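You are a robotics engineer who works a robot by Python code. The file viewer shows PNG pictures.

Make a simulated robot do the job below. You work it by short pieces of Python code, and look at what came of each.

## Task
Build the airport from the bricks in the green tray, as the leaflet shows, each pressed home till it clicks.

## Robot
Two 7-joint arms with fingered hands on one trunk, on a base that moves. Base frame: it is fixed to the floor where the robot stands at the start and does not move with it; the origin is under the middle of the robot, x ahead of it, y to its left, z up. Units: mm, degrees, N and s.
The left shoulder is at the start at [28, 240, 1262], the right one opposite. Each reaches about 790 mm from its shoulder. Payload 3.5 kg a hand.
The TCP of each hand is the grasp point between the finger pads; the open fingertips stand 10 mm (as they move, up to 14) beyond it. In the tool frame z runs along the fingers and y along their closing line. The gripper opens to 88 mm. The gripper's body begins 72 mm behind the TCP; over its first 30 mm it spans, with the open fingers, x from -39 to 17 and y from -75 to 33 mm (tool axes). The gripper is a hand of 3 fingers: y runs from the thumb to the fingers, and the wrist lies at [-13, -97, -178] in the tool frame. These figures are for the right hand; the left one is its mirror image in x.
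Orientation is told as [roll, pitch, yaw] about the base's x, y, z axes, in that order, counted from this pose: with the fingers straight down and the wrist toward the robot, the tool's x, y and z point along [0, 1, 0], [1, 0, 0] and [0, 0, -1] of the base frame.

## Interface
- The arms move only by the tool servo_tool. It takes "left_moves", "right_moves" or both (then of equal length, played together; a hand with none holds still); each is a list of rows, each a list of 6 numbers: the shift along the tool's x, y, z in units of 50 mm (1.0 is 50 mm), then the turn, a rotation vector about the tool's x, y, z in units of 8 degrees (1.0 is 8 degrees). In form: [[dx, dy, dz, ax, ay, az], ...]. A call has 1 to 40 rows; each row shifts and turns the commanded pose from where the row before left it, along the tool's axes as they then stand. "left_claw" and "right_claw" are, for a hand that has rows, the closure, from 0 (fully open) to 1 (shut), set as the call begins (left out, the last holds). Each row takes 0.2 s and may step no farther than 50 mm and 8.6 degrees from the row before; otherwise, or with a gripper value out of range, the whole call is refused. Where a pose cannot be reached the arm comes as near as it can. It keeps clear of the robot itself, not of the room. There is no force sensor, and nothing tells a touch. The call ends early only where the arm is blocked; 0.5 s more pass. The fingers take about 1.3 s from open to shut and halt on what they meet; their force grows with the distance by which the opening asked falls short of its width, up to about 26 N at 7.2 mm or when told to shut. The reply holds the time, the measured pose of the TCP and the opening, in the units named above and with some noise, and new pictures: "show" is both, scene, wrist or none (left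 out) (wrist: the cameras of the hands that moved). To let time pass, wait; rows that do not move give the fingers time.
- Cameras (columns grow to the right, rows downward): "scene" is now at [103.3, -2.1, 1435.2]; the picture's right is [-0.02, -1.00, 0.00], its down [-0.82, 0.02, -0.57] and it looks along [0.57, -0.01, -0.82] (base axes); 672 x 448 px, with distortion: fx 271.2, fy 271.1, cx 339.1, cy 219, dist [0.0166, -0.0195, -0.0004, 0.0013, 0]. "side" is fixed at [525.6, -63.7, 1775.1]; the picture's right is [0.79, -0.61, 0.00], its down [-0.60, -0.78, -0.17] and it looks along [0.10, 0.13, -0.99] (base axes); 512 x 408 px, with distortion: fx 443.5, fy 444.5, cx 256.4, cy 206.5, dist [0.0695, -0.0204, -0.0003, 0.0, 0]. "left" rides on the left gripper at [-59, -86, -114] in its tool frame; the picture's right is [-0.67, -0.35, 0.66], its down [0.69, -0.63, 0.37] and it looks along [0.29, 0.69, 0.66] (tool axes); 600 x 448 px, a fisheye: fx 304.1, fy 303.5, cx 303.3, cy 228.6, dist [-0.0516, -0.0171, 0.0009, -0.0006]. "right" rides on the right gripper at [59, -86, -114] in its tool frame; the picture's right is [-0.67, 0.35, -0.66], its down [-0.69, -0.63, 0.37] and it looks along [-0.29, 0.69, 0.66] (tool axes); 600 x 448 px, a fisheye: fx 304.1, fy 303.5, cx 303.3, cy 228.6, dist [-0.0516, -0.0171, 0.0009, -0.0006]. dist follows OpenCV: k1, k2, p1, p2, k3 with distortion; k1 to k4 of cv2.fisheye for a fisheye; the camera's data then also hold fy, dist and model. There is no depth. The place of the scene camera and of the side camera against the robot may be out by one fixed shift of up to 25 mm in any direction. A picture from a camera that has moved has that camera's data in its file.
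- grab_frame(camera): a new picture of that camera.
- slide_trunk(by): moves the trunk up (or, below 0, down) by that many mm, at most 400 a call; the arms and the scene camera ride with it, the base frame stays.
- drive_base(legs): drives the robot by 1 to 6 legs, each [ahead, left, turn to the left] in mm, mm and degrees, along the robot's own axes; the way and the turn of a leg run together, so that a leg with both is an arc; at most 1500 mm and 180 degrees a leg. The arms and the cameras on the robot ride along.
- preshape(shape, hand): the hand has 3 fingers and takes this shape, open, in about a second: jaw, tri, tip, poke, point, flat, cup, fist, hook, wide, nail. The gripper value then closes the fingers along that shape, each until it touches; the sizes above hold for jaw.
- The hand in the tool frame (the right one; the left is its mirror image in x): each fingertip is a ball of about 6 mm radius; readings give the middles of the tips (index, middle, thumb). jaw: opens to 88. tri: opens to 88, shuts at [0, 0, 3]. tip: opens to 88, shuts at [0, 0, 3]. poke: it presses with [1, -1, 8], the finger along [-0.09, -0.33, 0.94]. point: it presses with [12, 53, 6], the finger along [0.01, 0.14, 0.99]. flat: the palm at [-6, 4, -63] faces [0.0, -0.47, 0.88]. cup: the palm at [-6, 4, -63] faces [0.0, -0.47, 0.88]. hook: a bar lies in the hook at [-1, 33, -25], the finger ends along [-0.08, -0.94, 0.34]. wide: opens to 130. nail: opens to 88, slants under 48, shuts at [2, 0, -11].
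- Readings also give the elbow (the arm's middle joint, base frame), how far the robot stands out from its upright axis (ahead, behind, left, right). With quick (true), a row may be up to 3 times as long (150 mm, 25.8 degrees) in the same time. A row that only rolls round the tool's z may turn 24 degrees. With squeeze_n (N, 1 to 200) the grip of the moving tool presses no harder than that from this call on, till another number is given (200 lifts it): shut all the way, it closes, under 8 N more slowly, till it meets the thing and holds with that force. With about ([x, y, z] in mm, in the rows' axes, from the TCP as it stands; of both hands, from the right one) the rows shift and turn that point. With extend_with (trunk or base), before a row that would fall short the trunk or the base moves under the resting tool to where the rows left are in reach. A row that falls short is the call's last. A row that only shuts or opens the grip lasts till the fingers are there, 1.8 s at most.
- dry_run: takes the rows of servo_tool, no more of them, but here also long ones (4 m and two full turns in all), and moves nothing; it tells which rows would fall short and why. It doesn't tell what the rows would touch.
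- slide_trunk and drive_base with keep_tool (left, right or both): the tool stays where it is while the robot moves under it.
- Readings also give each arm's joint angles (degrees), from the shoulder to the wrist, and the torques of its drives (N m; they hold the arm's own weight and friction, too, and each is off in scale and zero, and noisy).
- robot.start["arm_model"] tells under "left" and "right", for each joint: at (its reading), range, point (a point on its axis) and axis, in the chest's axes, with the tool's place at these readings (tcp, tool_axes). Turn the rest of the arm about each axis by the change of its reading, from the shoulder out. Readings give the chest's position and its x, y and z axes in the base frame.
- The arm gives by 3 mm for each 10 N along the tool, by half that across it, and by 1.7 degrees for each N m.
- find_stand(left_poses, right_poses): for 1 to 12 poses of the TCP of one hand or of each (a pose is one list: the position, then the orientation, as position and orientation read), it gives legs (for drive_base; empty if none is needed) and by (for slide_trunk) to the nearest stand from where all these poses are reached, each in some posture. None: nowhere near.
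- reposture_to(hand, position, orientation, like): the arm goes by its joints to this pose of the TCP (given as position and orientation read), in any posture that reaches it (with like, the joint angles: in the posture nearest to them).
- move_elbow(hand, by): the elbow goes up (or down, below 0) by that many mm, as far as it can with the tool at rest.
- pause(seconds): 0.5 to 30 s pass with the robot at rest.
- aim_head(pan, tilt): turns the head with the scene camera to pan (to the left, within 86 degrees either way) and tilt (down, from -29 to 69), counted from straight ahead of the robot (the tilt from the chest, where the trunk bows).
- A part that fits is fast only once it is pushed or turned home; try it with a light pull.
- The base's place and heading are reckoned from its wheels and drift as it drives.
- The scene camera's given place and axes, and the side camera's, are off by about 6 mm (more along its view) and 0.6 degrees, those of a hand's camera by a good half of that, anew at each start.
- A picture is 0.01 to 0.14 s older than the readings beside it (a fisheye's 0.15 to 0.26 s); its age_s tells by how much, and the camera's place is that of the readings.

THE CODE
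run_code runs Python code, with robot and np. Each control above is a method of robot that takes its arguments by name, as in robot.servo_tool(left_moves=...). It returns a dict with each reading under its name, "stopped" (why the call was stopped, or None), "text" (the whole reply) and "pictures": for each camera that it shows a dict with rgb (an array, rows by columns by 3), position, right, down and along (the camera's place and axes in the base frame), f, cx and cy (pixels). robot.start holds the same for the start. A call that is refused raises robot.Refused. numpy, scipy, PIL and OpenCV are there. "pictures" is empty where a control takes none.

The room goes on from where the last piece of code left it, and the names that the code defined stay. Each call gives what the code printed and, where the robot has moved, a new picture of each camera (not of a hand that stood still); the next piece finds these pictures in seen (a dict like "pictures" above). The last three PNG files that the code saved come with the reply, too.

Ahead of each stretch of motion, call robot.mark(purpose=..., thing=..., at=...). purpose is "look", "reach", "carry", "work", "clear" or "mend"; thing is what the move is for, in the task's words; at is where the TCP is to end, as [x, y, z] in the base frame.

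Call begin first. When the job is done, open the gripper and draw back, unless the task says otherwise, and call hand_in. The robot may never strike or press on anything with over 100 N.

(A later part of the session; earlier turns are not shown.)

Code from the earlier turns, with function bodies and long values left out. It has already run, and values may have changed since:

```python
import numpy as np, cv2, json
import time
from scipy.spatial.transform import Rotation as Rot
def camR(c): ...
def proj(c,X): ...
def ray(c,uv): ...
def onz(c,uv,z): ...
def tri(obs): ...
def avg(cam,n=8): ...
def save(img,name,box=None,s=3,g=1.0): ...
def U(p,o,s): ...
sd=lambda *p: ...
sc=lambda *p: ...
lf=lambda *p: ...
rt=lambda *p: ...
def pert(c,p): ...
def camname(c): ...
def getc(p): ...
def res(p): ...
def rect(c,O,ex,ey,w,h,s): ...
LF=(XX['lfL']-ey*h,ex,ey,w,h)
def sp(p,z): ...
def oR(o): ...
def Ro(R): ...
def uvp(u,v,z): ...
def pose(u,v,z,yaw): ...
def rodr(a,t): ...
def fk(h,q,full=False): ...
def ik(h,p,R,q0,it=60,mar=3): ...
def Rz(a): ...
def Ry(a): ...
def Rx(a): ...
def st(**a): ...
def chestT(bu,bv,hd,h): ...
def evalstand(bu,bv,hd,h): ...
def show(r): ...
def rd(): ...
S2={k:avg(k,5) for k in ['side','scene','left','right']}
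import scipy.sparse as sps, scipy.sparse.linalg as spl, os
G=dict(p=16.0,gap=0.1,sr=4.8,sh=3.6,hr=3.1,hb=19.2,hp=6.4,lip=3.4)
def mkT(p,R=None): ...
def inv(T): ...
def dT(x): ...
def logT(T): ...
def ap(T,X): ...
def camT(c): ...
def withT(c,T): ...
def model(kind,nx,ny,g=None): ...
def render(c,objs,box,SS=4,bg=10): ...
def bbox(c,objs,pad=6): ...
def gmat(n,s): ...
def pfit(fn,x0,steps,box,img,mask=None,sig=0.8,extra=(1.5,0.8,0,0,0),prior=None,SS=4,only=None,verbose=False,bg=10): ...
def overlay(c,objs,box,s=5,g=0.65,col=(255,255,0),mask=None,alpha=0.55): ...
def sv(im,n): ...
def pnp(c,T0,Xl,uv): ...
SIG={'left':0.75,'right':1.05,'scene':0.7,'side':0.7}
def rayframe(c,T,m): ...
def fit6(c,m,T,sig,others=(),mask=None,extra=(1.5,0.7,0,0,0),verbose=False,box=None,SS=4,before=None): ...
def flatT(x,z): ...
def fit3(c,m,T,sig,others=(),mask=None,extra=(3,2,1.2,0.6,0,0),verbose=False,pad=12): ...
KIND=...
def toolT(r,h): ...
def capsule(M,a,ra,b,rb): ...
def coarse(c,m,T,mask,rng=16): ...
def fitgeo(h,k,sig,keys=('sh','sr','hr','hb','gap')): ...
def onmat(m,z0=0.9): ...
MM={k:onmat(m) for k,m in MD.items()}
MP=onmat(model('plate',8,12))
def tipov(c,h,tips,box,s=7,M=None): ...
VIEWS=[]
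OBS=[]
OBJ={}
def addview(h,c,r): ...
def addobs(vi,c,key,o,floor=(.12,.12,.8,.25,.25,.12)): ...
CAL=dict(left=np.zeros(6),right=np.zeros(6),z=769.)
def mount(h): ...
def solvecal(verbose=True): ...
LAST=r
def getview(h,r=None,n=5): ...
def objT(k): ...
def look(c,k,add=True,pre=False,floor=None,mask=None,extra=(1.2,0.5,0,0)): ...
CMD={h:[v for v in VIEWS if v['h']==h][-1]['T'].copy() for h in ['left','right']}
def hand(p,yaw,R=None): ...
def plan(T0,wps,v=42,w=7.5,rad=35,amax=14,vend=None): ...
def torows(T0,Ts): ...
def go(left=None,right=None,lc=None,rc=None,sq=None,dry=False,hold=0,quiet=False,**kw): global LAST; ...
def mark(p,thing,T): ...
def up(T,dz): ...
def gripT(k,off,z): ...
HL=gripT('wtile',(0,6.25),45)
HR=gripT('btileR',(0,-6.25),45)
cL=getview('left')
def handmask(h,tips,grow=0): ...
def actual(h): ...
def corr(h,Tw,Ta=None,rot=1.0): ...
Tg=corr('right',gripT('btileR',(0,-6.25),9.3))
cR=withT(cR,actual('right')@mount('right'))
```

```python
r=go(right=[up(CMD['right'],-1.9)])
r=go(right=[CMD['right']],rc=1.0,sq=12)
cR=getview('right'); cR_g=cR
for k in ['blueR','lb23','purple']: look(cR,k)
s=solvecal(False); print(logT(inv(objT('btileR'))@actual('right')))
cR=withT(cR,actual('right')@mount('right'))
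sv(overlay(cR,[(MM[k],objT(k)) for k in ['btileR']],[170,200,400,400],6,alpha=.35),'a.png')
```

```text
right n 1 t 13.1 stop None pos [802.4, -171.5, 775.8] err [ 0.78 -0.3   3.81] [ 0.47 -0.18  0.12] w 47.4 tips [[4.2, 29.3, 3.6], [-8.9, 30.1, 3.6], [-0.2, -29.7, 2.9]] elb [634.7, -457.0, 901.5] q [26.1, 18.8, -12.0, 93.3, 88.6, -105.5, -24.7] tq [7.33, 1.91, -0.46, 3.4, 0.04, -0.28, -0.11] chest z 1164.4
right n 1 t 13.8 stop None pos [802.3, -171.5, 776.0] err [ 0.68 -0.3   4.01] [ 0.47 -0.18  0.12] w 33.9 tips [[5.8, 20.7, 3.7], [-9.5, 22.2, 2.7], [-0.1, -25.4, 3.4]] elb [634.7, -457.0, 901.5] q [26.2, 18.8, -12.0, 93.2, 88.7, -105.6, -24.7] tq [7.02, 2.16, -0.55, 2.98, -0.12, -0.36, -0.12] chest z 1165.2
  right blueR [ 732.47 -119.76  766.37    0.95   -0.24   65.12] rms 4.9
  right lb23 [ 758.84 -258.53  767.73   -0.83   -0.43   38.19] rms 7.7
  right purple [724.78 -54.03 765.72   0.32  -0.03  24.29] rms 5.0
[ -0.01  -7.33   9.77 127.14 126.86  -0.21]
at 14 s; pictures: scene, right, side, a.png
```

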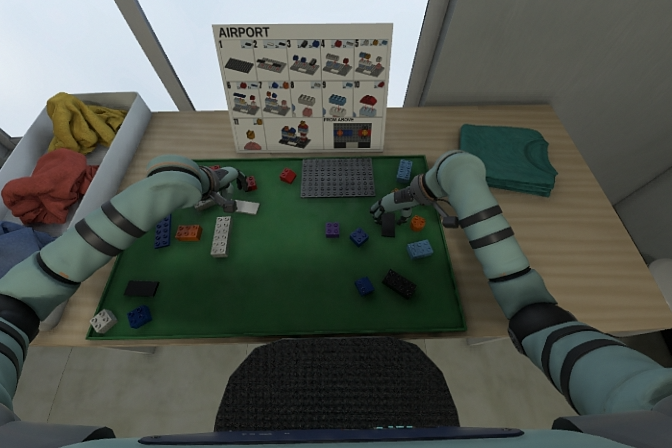

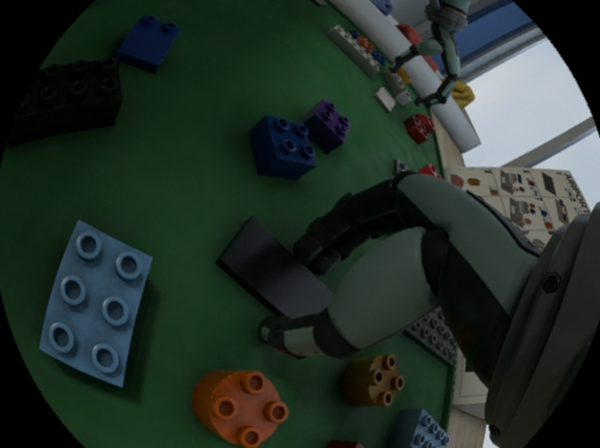

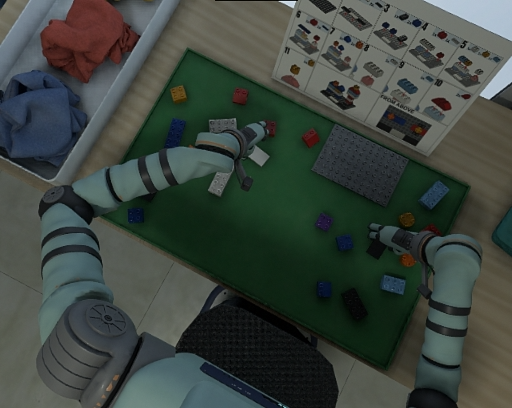

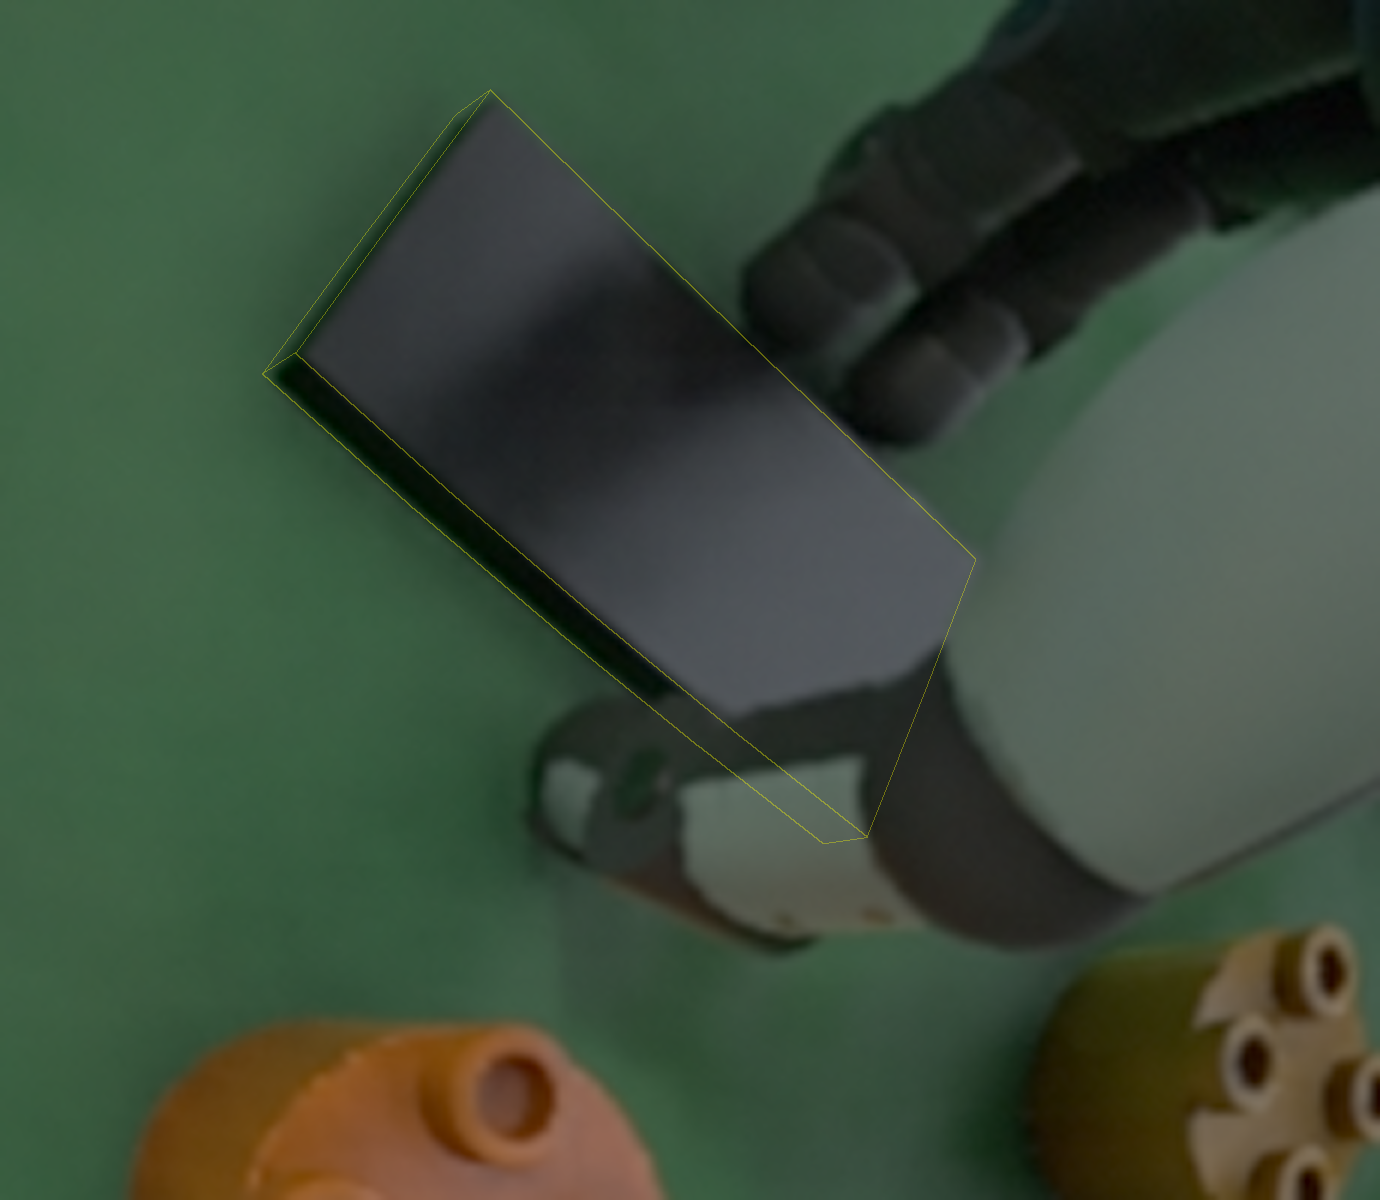

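```python
mark('carry','black tile',up(CMD['right'],1.3))
r=go(right=[up(CMD['right'],1.3)],hold=1)
cR=getview('right')
cR=withT(cR,cR['tool']@mount('right'))
sv(overlay(cR,[(MM[k],objT(k)) for k in ['btileR']],[170,200,400,400],6,alpha=.25),'a.png')
```

```text
right n 2 t 14.7 stop None pos [799.4, -170.4, 778.7] err [-2.22  0.8   5.41] [ 0.56 -0.15  0.12] w 9.2 tips [[4.9, 5.9, 4.8], [-8.5, 11.1, 4.7], [-0.1, -16.2, 3.8]] elb [636.9, -456.0, 899.6] q [26.3, 18.9, -12.1, 93.6, 88.9, -105.8, -24.2] tq [6.06, 2.83, -0.52, 2.38, -0.58, -0.89, -0.14] chest z 1165.2
at 15 s; pictures: scene, right, side, a.png
```

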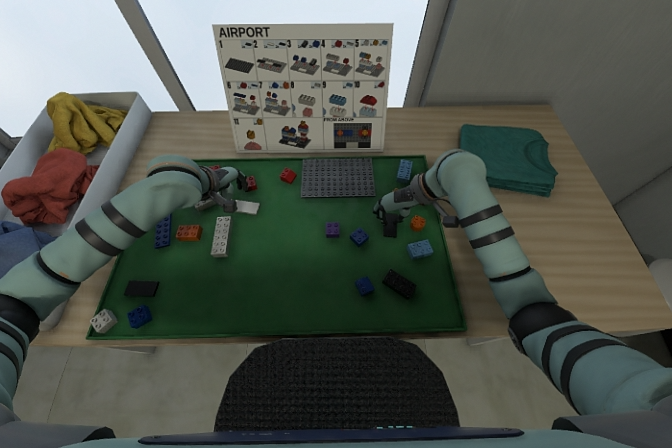

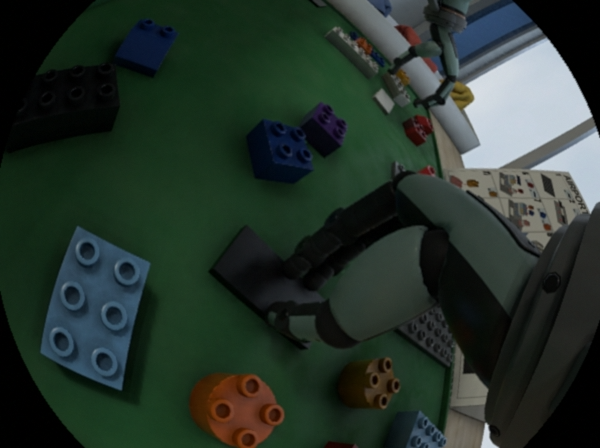

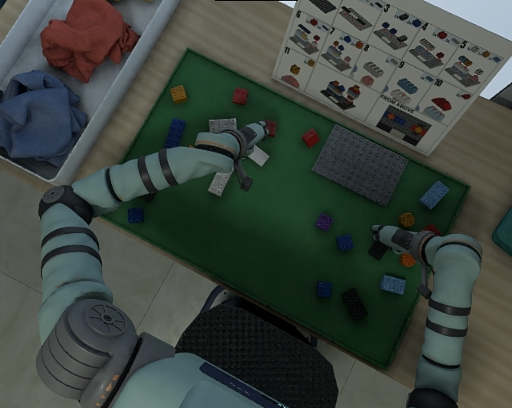

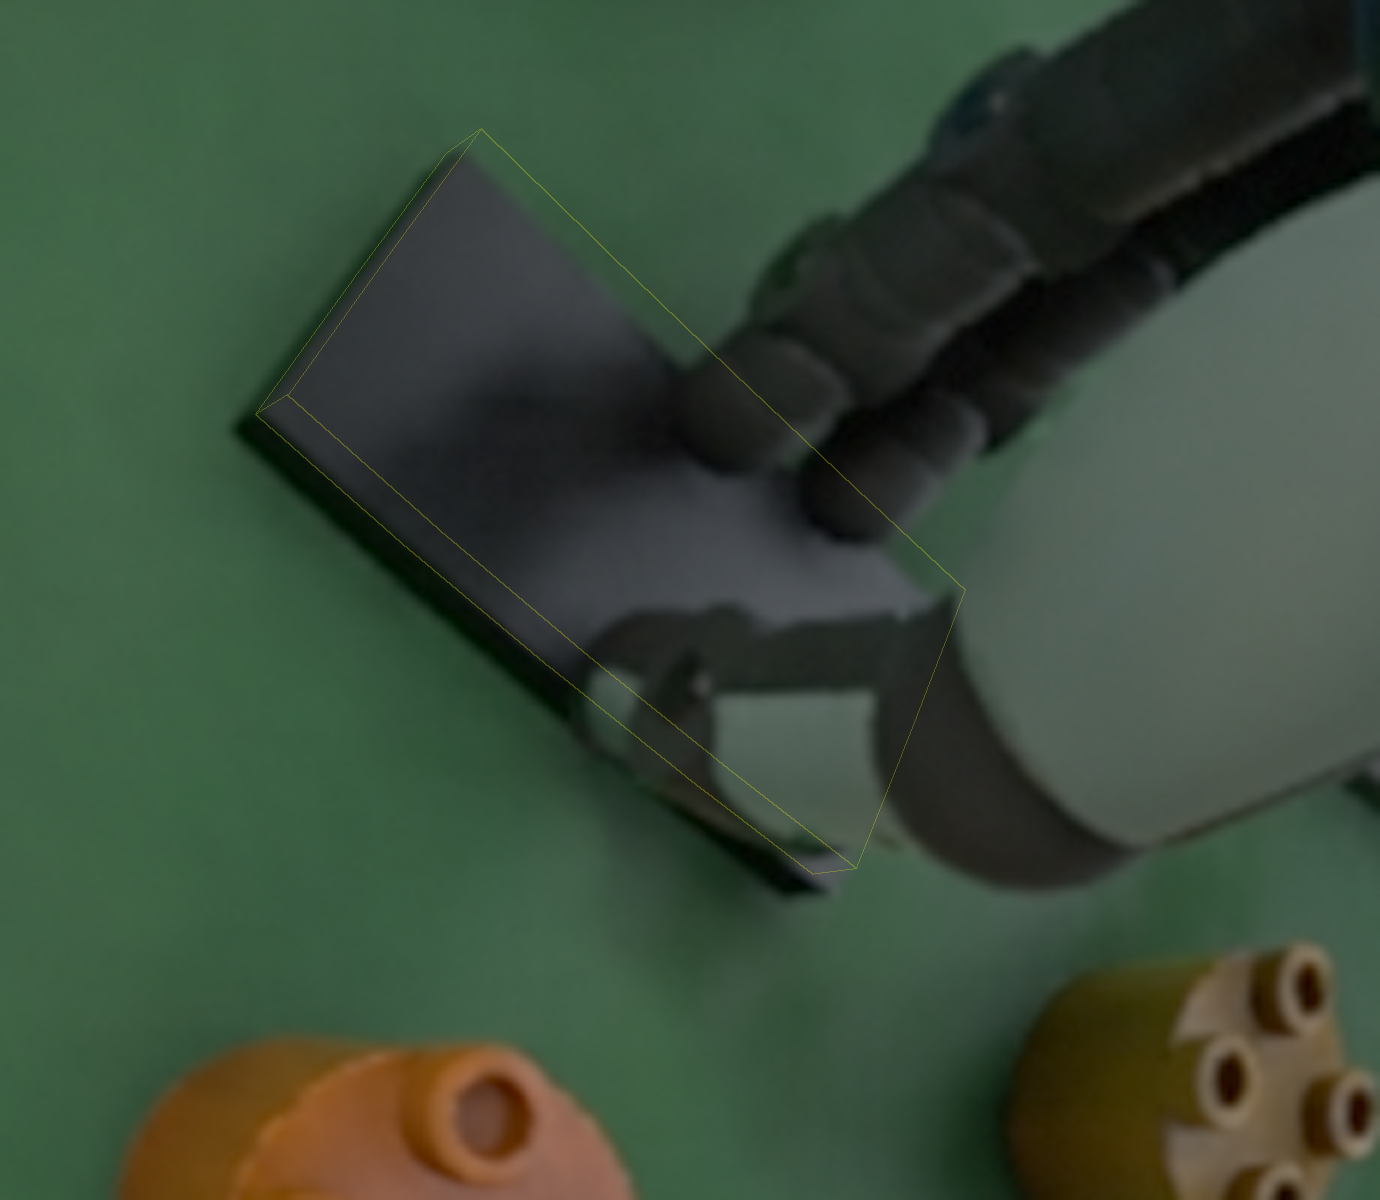

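```python
cR=withT(cR,VIEWS[cR['vi']]['T']@mount('right'))
for k in ['blueR','lb23','purple','bslope']: look(cR,k,add=(k!='bslope'))
s=solvecal(False); print(actual('right')[:3,3],VIEWS[-1]['e'],CAL['z'])
for v in VIEWS[-3:]: print(v['Tt'][:3,3],v['Tc'][:3,3],(v['T']@dT(v['e']))[:3,3])
cR=withT(cR,actual('right')@mount('right'))
def fitthick(c,k,T):
    box=bbox(c,[(MM[k],T)],14)
    def f(x):
        g=dict(G); g['hp']=6.4+x[3]
        return c,[(model(*KIND[k],g),T@dT([x[0],x[1],x[4],0,0,x[2]]))]
    o=pfit(f,[0,0,0,-1,0],[.4,.4,.6,.5,.5],box,c['rgb'],c['mask'],SIG[c['h']],(3,2,1,0.5,0,0,0),SS=5,prior=(np.zeros(5),[9,9,9,3,3]),bg=14)
    print(k,o['x'],o['sd'],o['rms']); return f(o['x'])[1],box
ob,box=fitthick(cR,'btileR',objT('btileR')@dT([-3,0,0,0,0,0])); sv(overlay(cR,ob,box,6,alpha=.3),'a.png')
cg=withT(cR_g,VIEWS[cR_g['vi']]['T']@dT(VIEWS[cR_g['vi']]['e'])@mount('right')); ob,box=fitthick(cg,'btileR',objT('btileR')); sv(overlay(cg,ob,box,6,alpha=.3),'b.png')
cl=withT(cL,actual('left')@mount('left')); ob,box=fitthick(cl,'wtile',objT('wtile')); sv(overlay(cl,ob,box,8,alpha=.3),'c.png')
```

```text
right blueR [ 731.14 -120.56  766.11    0.6    -0.06   65.11] rms 4.5
  right lb23 [ 757.86 -258.8   766.5    -1.62   -1.44   38.18] rms 8.9
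  right purple [723.05 -54.36 765.1    0.1    0.43  25.05] rms 4.5
  right bslope [ 628.99 -173.93  765.47  -11.47   -3.94   50.65] rms 3.7
[ 800.27 -169.96  778.81] [-0.7  -0.37 -0.1  -0.01  0.01  0.07] 766.742576963717
[ 802.4 -171.2  776.2] [ 801.75 -169.45  777.87] [ 800.69 -170.95  776.76]
[ 802.3 -171.5  776. ] [ 801.58 -169.85  777.58] [ 801.45 -171.01  776.45]
[ 799.4 -170.4  778.7] [ 799.58 -169.22  778.71] [ 800.27 -169.96  778.81]
btileR [  6.67  -2.97  -1.25  -0.28 -13.17] [0.28 0.14 0.18 0.21 0.56] 6.47022999550969
btileR [ 5.05 -2.16 -0.34 -0.48 -7.91] [0.23 0.12 0.13 0.16 0.43] 5.986467151428092
wtile [-0.59 -0.25 -0.07 -0.58  1.22] [0.09 0.04 0.06 0.12 0.2 ] 4.077912610506362
at 15 s; pictures: a.png, b.png, c.png
```

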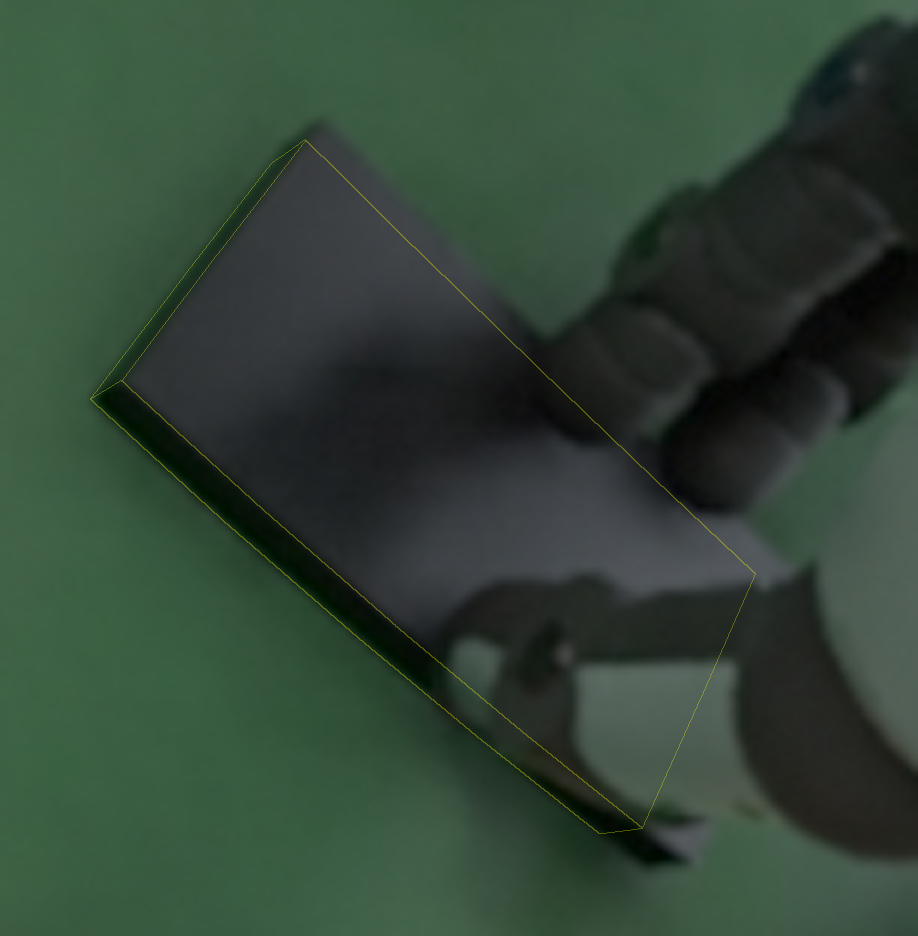

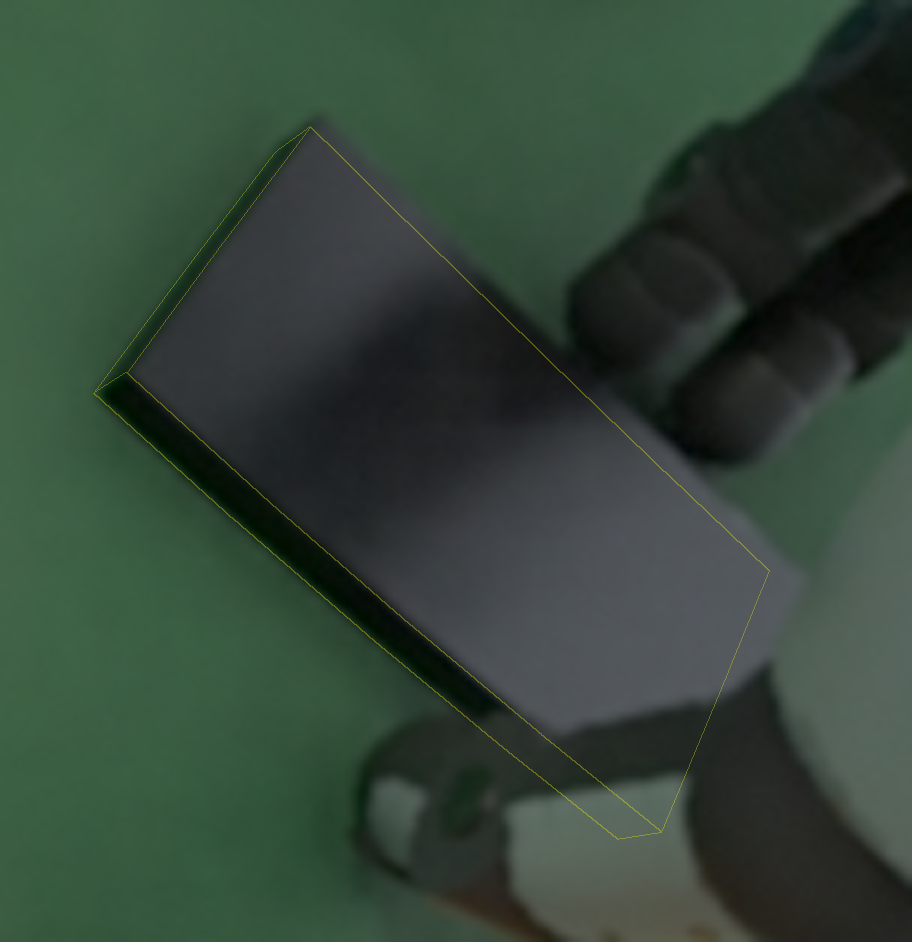

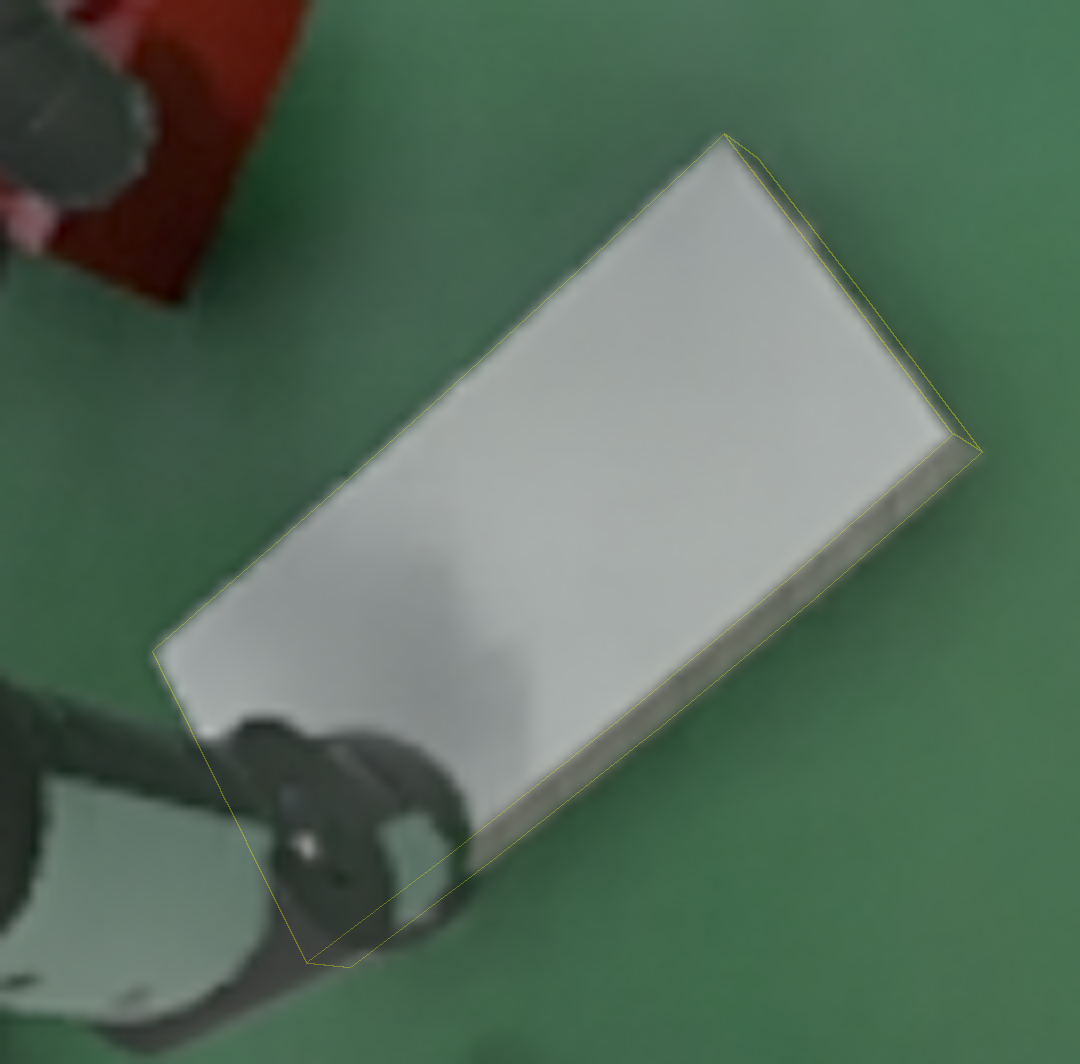

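```python
T=corr('right',gripT('btileR',(-3,0),40),Ta=up(CMD['right'],2.0))
mark('mend','black tile',T)
r=go(right=[up(CMD['right'],12),T],rc=0.85,sq=5,v=25)
r=robot.preshape(shape='nail',hand='right'); LAST=r; print(r['text'])
cR=getview('right')
save(cR['rgb'],'a.png',(150,150,480,448),4,0.6)
```

```text
right n 3 t 15.8 stop None pos [793.5, -177.5, 808.3] err [-1.99 -1.22  3.56] [ 0.19 -0.26 -0.12] w 13.8 tips [[4.1, 11.4, 2.9], [-8.4, 13.3, 3.0], [0.7, -13.3, 1.9]] elb [643.7, -468.2, 906.0] q [26.7, 22.2, -13.0, 99.7, 93.3, -108.9, -17.0] tq [9.64, 2.34, 0.26, 4.4, 0.54, 0.13, -0.06] chest z 1164.0
time_s: 16.7
left_position: [699.2, 174.9, 811.5]
left_orientation: [0.1, 0.0, 13.4]
left_width: 47.2
left_shape: jaw
left_fingertips: [[-5.2, 29.5, 3.5], [9.4, 30.1, 3.0], [-0.6, -29.2, 3.0]]
left_joint angles: [30.8, 49.9, -34.9, 108.0, 53.7, -75.9, 59.3]
left_joint torques: [9.16, 8.44, 3.7, 4.49, -0.21, 0.35, -0.01]
left_elbow: [323.3, 239.0, 982.6]
right_position: [793.3, -177.2, 807.9]
right_orientation: [-0.3, -0.1, 107.6]
right_width: 83.1
right_shape: nail
right_fingertips: [[1.4, 49.5, 2.0], [-8.4, -3.5, -38.3], [-0.6, -48.6, 1.8]]
right_joint angles: [26.7, 22.1, -13.0, 99.6, 93.3, -108.9, -17.1]
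right_joint torques: [9.28, 1.98, 0.28, 4.62, 0.44, 0.14, -0.04]
right_elbow: [643.7, -468.2, 906.0]
trunk travel left (down, up): [-241.0, 213.0]
robot x, y, heading: [334.1, -243.6, 24.6]
stands out: [564.0, 258.0, 523.0, 403.0]
chest position: [344.9, -239.5, 1164.0]
chest axes: [[0.9006, 0.4166, -0.124], [-0.4199, 0.9076, -0.0004], [0.1124, 0.0524, 0.9923]]
head pan, tilt: [-1.2, 53.2]
at 17 s; pictures: scene, right, side, a.png
```

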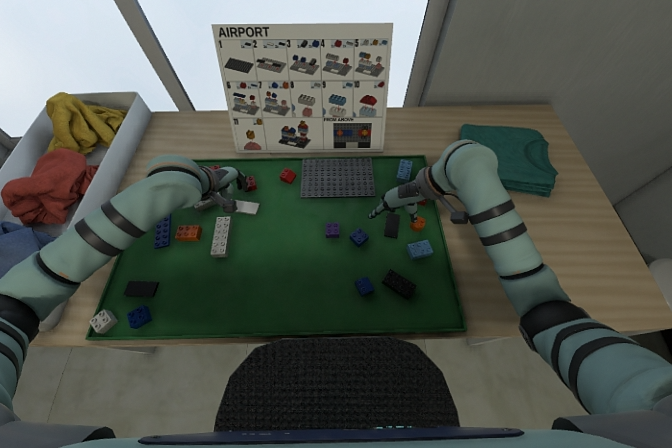

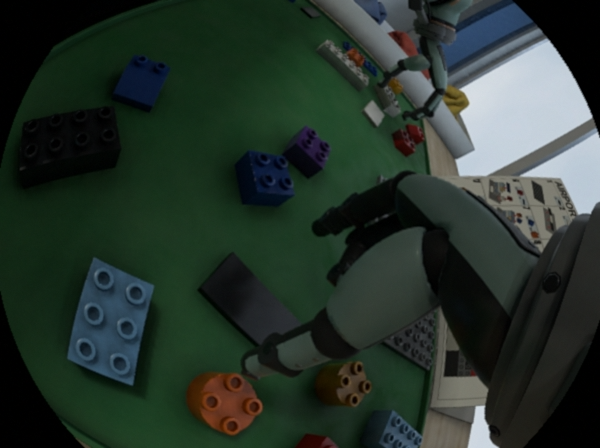

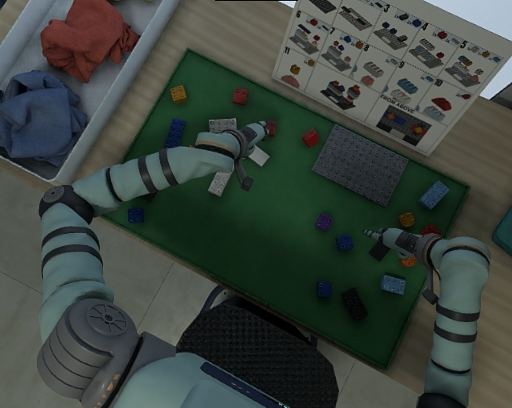

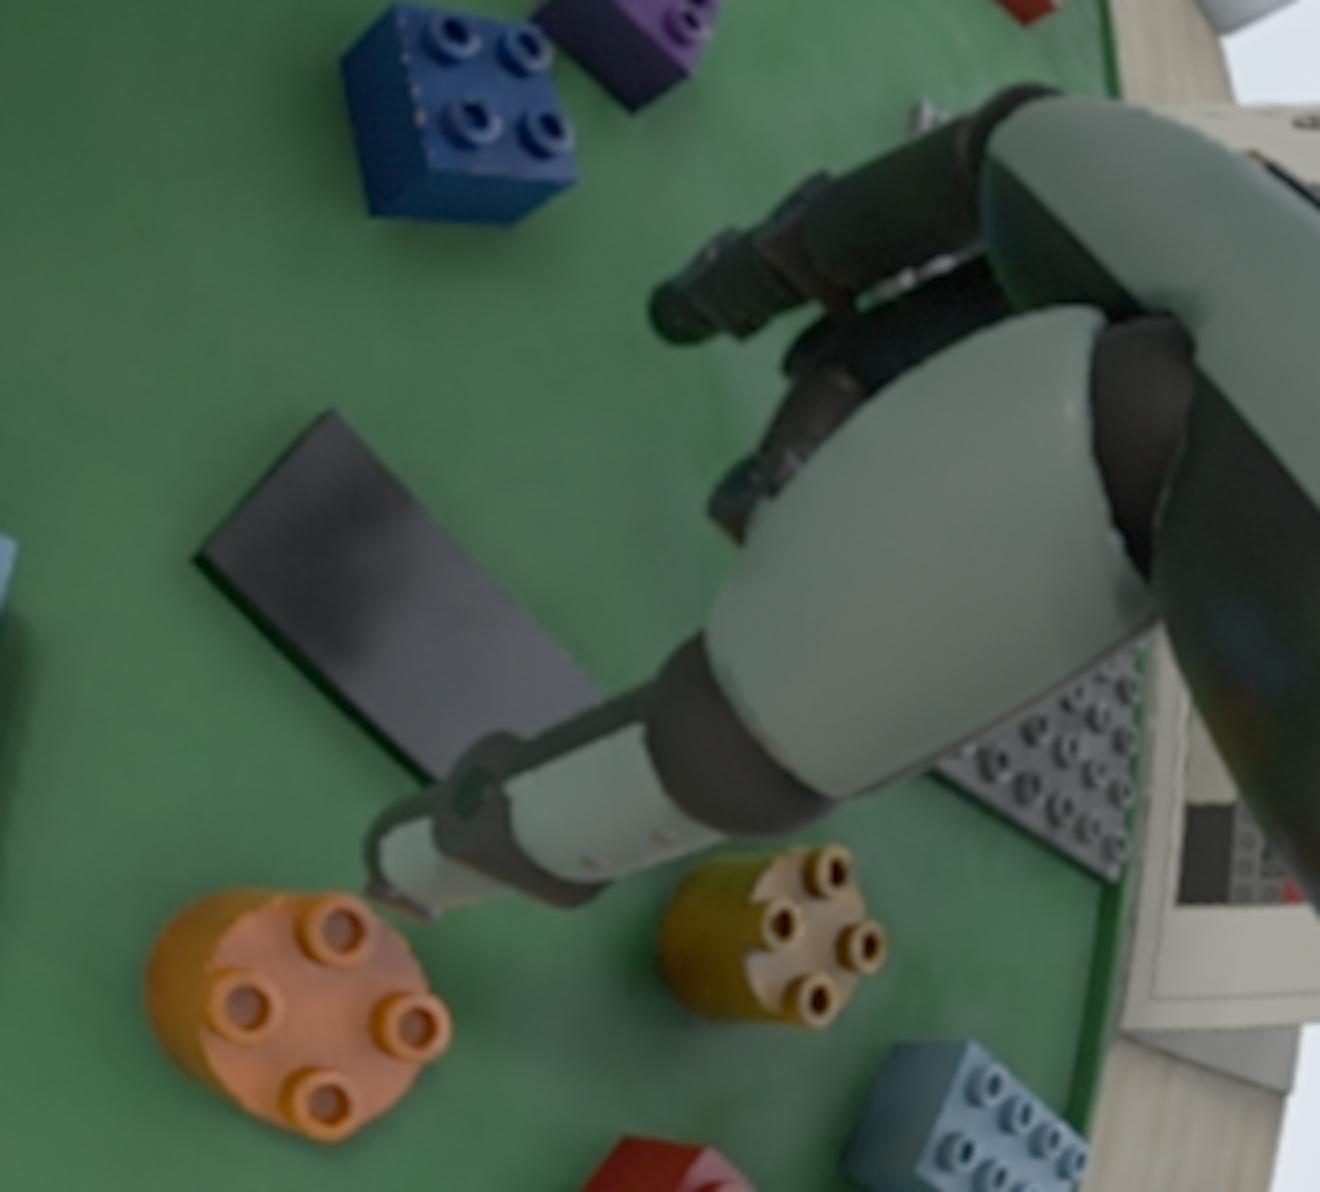

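```python
_model0=model
def model(kind,nx,ny,g=None):
    m=_model0(kind,nx,ny,g); key={}
    m['lab']=np.array([key.setdefault(tuple(np.round(n,2)) if kind!='round' else bool(n[2]>.5),len(key)) for n in m['N']])
    m['nl']=int(m['lab'].max())+1+9*len(m['st']); return m
MD={k:model(*v) for k,v in KIND.items()}; MM={k:onmat(m,0.7) for k,m in MD.items()}; MP=onmat(model('plate',8,12),0.7)
def pfit(fn,x0,steps,box,img,mask=None,sig=0.8,extra=(1.5,0.8,0,0,0),prior=None,SS=4,only=None,verbose=False,bg=10):
    x=np.array(x0,float); W,H=box[2]-box[0],box[3]-box[1]; NP=W*H
    I0=np.sqrt(np.clip(np.array(img[box[1]:box[3],box[0]:box[2]],np.float32),0,None)+4)*16
    pix=((np.arange(H*SS)//SS)[:,None]*W+(np.arange(W*SS)//SS)[None,:]).ravel()
    m0=np.ones((H,W)) if mask is None else mask[box[1]:box[3],box[0]:box[2]].astype(float)
    Gc={}; ones=np.full(pix.size,1/SS**2)
    for it,ex in enumerate(extra):
        s_=np.hypot(sig,ex); gs=bg+3*ex; nx_=int(W/gs)+2; NN=nx_*(int(H/gs)+2)
        if ex not in Gc: Gc[ex]=(sps.kron(gmat(H,s_),gmat(W,s_)).tocsr(),(I0 if ex==0 else cv2.GaussianBlur(I0,(0,0),ex)).reshape(-1,3))
        GM,I=Gc[ex]
        cam,objs=fn(x); L,offs=render(cam,objs,box,SS,4000); nl=offs[-1]
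        big=np.zeros(nl,bool); big[:offs[0]]=True
        for (m,T),o in zip(objs,offs): big[o:o+int(m['lab'].max())+1]=True
        def expand(p,l):
            fx=(p%W)/gs; fy=(p//W)/gs; ix=fx.astype(int); iy=fy.astype(int); ax=fx-ix; ay=fy-iy; b=big[l]
            n0=np.where(b,iy*nx_+ix,0); K=l.astype(np.int64)*NN+n0
            return np.stack([K,K+b,K+b*nx_,K+b*(nx_+1)]),np.stack([(1-ax)*(1-ay),ax*(1-ay),(1-ax)*ay,ax*ay])
        C0=sps.csr_matrix((ones,(pix,L.ravel())),shape=(NP,nl)); C=C0.tocoo()
        K,Wt=expand(C.row,C.col); keys,ci=np.unique(K,return_inverse=True); nk=len(keys); kl=keys//NN
        A=GM@sps.csr_matrix(((Wt*C.data).ravel(),(np.tile(C.row,4),ci.ravel())),shape=(NP,nk))
        sel=np.zeros(nl)
        for o in (only if only is not None else range(len(offs)-1)): sel[offs[o]:offs[o+1]]=1
        near=cv2.dilate(((C0@sel).reshape(H,W)>0).astype(np.uint8),np.ones((3,3),np.uint8),iterations=int(5+2*ex))
        w0=(m0*near).ravel(); w=w0.copy()
        lm=(C0.T@(I*(w0[:,None]+1e-3)))/((C0.T@(w0+1e-3))[:,None]+1e-9); mean=lm[kl]; lam=0.03
        rows=[]
        for dk in (1,nx_):
            j=np.minimum(np.searchsorted(keys,keys+dk),nk-1); ok=np.nonzero((keys[j]==keys+dk)&big[kl]&(kl[j]==kl))[0]
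            rows.append(sps.csr_matrix((np.r_[np.ones(len(ok)),-np.ones(len(ok))],(np.r_[np.arange(len(ok)),np.arange(len(ok))],np.r_[ok,j[ok]])),shape=(len(ok),nk)))
        D=sps.vstack(rows); Rg=lam*sps.eye(nk)+0.5*(D.T@D)
        for k in range(2):
            Aw=sps.diags(w)@A; lu=spl.splu((A.T@Aw+Rg).tocsc())
            col=lu.solve(Aw.T@I+lam*mean); r=I-A@col
            e=np.linalg.norm(r,axis=1); sc_=max(np.percentile(e[w0>0],85),2.5)
            if k==0: w=w0/(1+(e/(2.5*sc_))**2)
        def colour(p,l):
            K,Wt=expand(p,l); j=np.minimum(np.searchsorted(keys,K),nk-1); Wt=(Wt+1e-3)*(keys[j]==K)
            sw=Wt.sum(0); out=(Wt[...,None]*col[j]).sum(0)/np.maximum(sw,1e-9)[:,None]
            miss=sw<=0; out[miss]=np.where(lm[l[miss]].sum(1,keepdims=True)>1,lm[l[miss]],I[p[miss]]); return out
        J=[]
        for i,sx in enumerate(steps):
            d=np.zeros(len(x)); d[i]=sx
            La=render(*fn(x+d),box,SS,4000)[0].ravel(); Lb=render(*fn(x-d),box,SS,4000)[0].ravel(); ch=np.nonzero(La!=Lb)[0]
            dC=sps.csr_matrix((np.r_[ones[ch],-ones[ch]],(np.r_[pix[ch],pix[ch]],np.r_[La[ch],Lb[ch]])),shape=(NP,nl)).tocoo()
            dc=colour(dC.row,dC.col)*dC.data[:,None]/(2*sx)
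            j=GM@np.stack([np.bincount(dC.row,dc[:,q],NP) for q in range(3)],1); j=j-A@lu.solve(Aw.T@j); J.append(j.ravel())
        J=np.array(J).T; ww=np.repeat(w,3); var=(ww*r.ravel()**2).sum()/ww.sum()*25
        Hs=J.T@(J*ww[:,None])/var; b=J.T@(ww*r.ravel())/var; Hp=Hs.copy()
        if prior is not None:
            Pi=np.diag(1/np.array(prior[1],float)**2); Hp=Hs+Pi; b=b+Pi@(np.array(prior[0])-x)
        dx=np.linalg.solve(Hp+1e-6*np.eye(len(x)),b); x=x+dx*(1.15 if it<len(extra)-1 else 1)
        if verbose: print('  ',ex,x,round(np.sqrt(var/25),2))
    return dict(x=x,H=Hs,sd=np.sqrt(np.diag(np.linalg.inv(Hp+1e-6*np.eye(len(x))))),rms=np.sqrt(var/25),syn=((A@col).reshape(H,W,3)/16)**2-4,last=dx,w=w.reshape(H,W))
def fitthick(c,k,T):
    box=bbox(c,[(MM[k],T)],14)
    def f(x):
        g=dict(G); g['hp']=6.4+x[3]
        return c,[(model(*KIND[k],g),T@dT([x[0],x[1],x[4],0,0,x[2]]))]
    o=pfit(f,[0,0,0,-1,0],[.4,.4,.6,.5,.5],box,c['rgb'],c['mask'],SIG[c['h']],(2,1,0.5,0,0,0),SS=5,prior=(np.zeros(5),[9,9,9,3,3]),bg=10)
    print(k,o['x'],o['sd'],o['rms']); return f(o['x'])[1],box
t=time.time()
ob,box=fitthick(cg,'btileR',objT('btileR')); sv(overlay(cg,ob,box,6,alpha=.3),'b.png')
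ob,box=fitthick(cl,'wtile',objT('wtile')); print(time.time()-t)
for k in ['blueR','lb23','purple','black24']: look(cR,k)
s=solvecal(False); cR=withT(cR,actual('right')@mount('right'))
o=fit3(cR,MM['btileR'],objT('btileR')@dT([-4,0,0,0,0,0]),SIG['right'],mask=cR['mask'],extra=(2,1,.5,0,0)); print(logT(o['T']),OBJ['btileR'],o['rms'])
sv(overlay(cR,[(MM['btileR'],o['T'])],o['box'],7,alpha=.3),'a.png')
Ttile=o['T']
```

```text
btileR [ 0.33 -0.61 -0.03 -0.83  0.57] [0.12 0.04 0.05 0.04 0.19] 1.425828606291622
wtile [-0.37 -0.19 -0.01 -0.36  0.65] [0.05 0.02 0.03 0.05 0.1 ] 1.5644473913509904
4.4162328243255615
  right blueR [ 731.25 -120.66  766.82    0.52   -0.58   64.57] rms 3.5
  right lb23 [ 757.29 -259.1   767.9    -0.79   -0.48   38.17] rms 3.9
  right purple [723.33 -54.23 765.64   0.58   0.06  24.48] rms 3.2
  right black24 [ 661.71 -239.23  766.09    0.12    0.3    78.8 ] rms 2.8
[ 796.79 -180.88  766.8     0.      0.    104.72] [ 794.39 -173.53  107.72] 3.487527680265796
at 17 s; pictures: b.png, a.png
```

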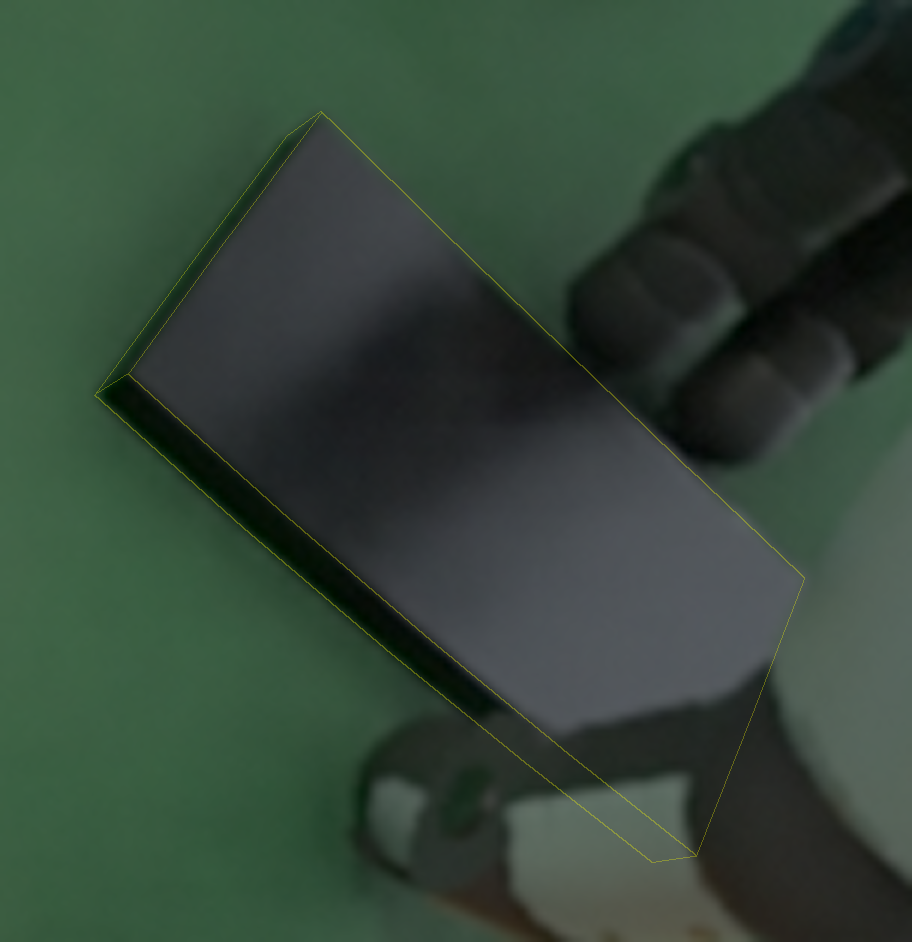

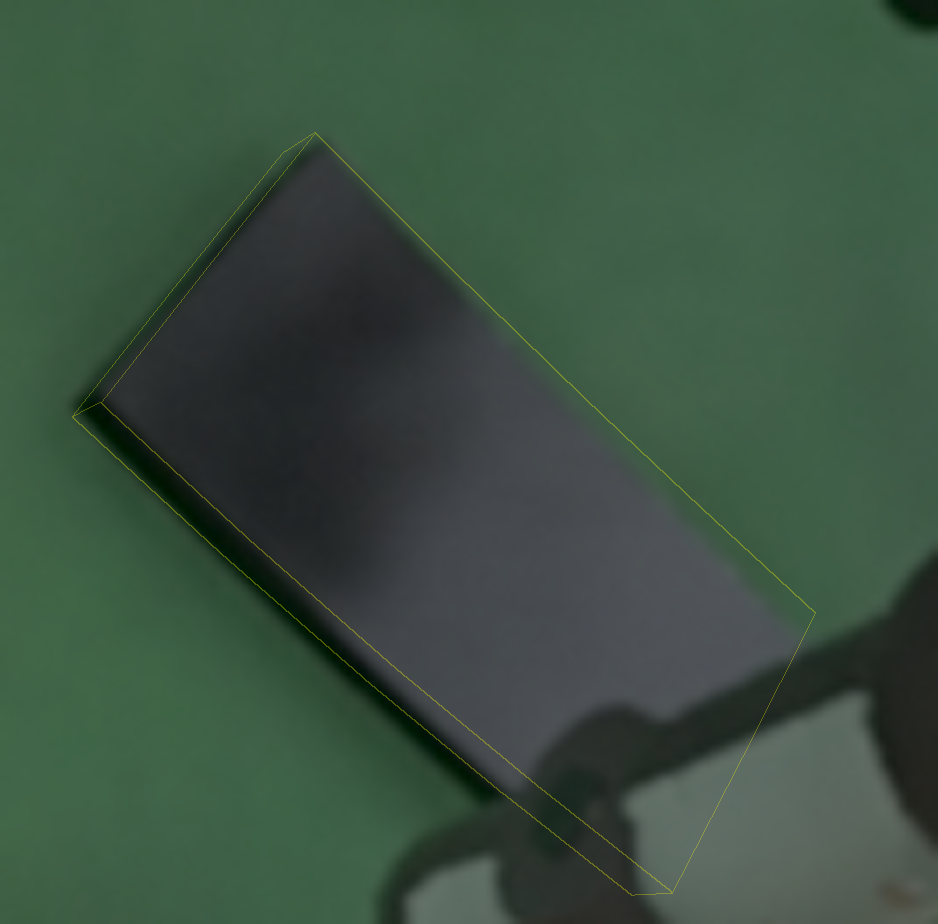

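```python
def fit3c(c,m,T,mask=None,others=(),docoarse=True,n=4):
    mk=c['mask'] if mask is None else mask&c['mask']; sg=SIG[c['h']]
    if docoarse: T=coarse(c,m,T,mk)
    o=fit3(c,m,T,sg,others,mk,extra=(2.5,1.5,1,.5),pad=12)
    for i in range(n):
        o=fit3(c,m,o['T'],sg,others,mk,extra=(0.4,0,0),pad=9)
        if np.abs(o['x']).max()<0.12: break
    return o
o=fit3c(cR,MM['btileR'],Ttile); print(logT(o['T']),o['rms']); sv(overlay(cR,[(MM['btileR'],o['T'])],o['box'],7,alpha=.3),'a.png')
def setobj(k,T):
    for ob in OBS:
        if ob['key']==k: ob['key']=k+'_old%d'%len(VIEWS)
    if k in OBJ: OBJ[k+'_old%d'%len(VIEWS)]=OBJ[k].copy()
    OBJ[k]=np.array([*T[:2,3],logT(T)[5]])
setobj('btileR',o['T'])
T=corr('right',gripT('btileR',(0,0),20)); mark('mend','black tile',T)
r=go(right=[T],rc=0.52,v=8,hold=1)
cR=getview('right')
save(cR['rgb'],'b.png',(170,190,430,420),5,0.6)
```

```text
[ 797.17 -182.19  766.8     0.      0.    101.47] 2.211192567904597
right n 4 t 18.0 stop None pos [796.4, -183.6, 786.0] err [-2.32 -1.54  2.42] [0.09 0.02 0.09] w 42.7 tips [[0.1, 28.2, -11.3], [-8.1, -3.0, -39.4], [-0.2, -26.8, -11.4]] elb [628.0, -467.7, 895.4] q [23.4, 19.8, -11.0, 98.9, 86.9, -105.3, -18.0] tq [8.83, 2.05, 0.0, 5.07, 0.46, 0.14, -0.03] chest z 1164.1
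at 18 s; pictures: scene, right, side, a.png, b.png
```

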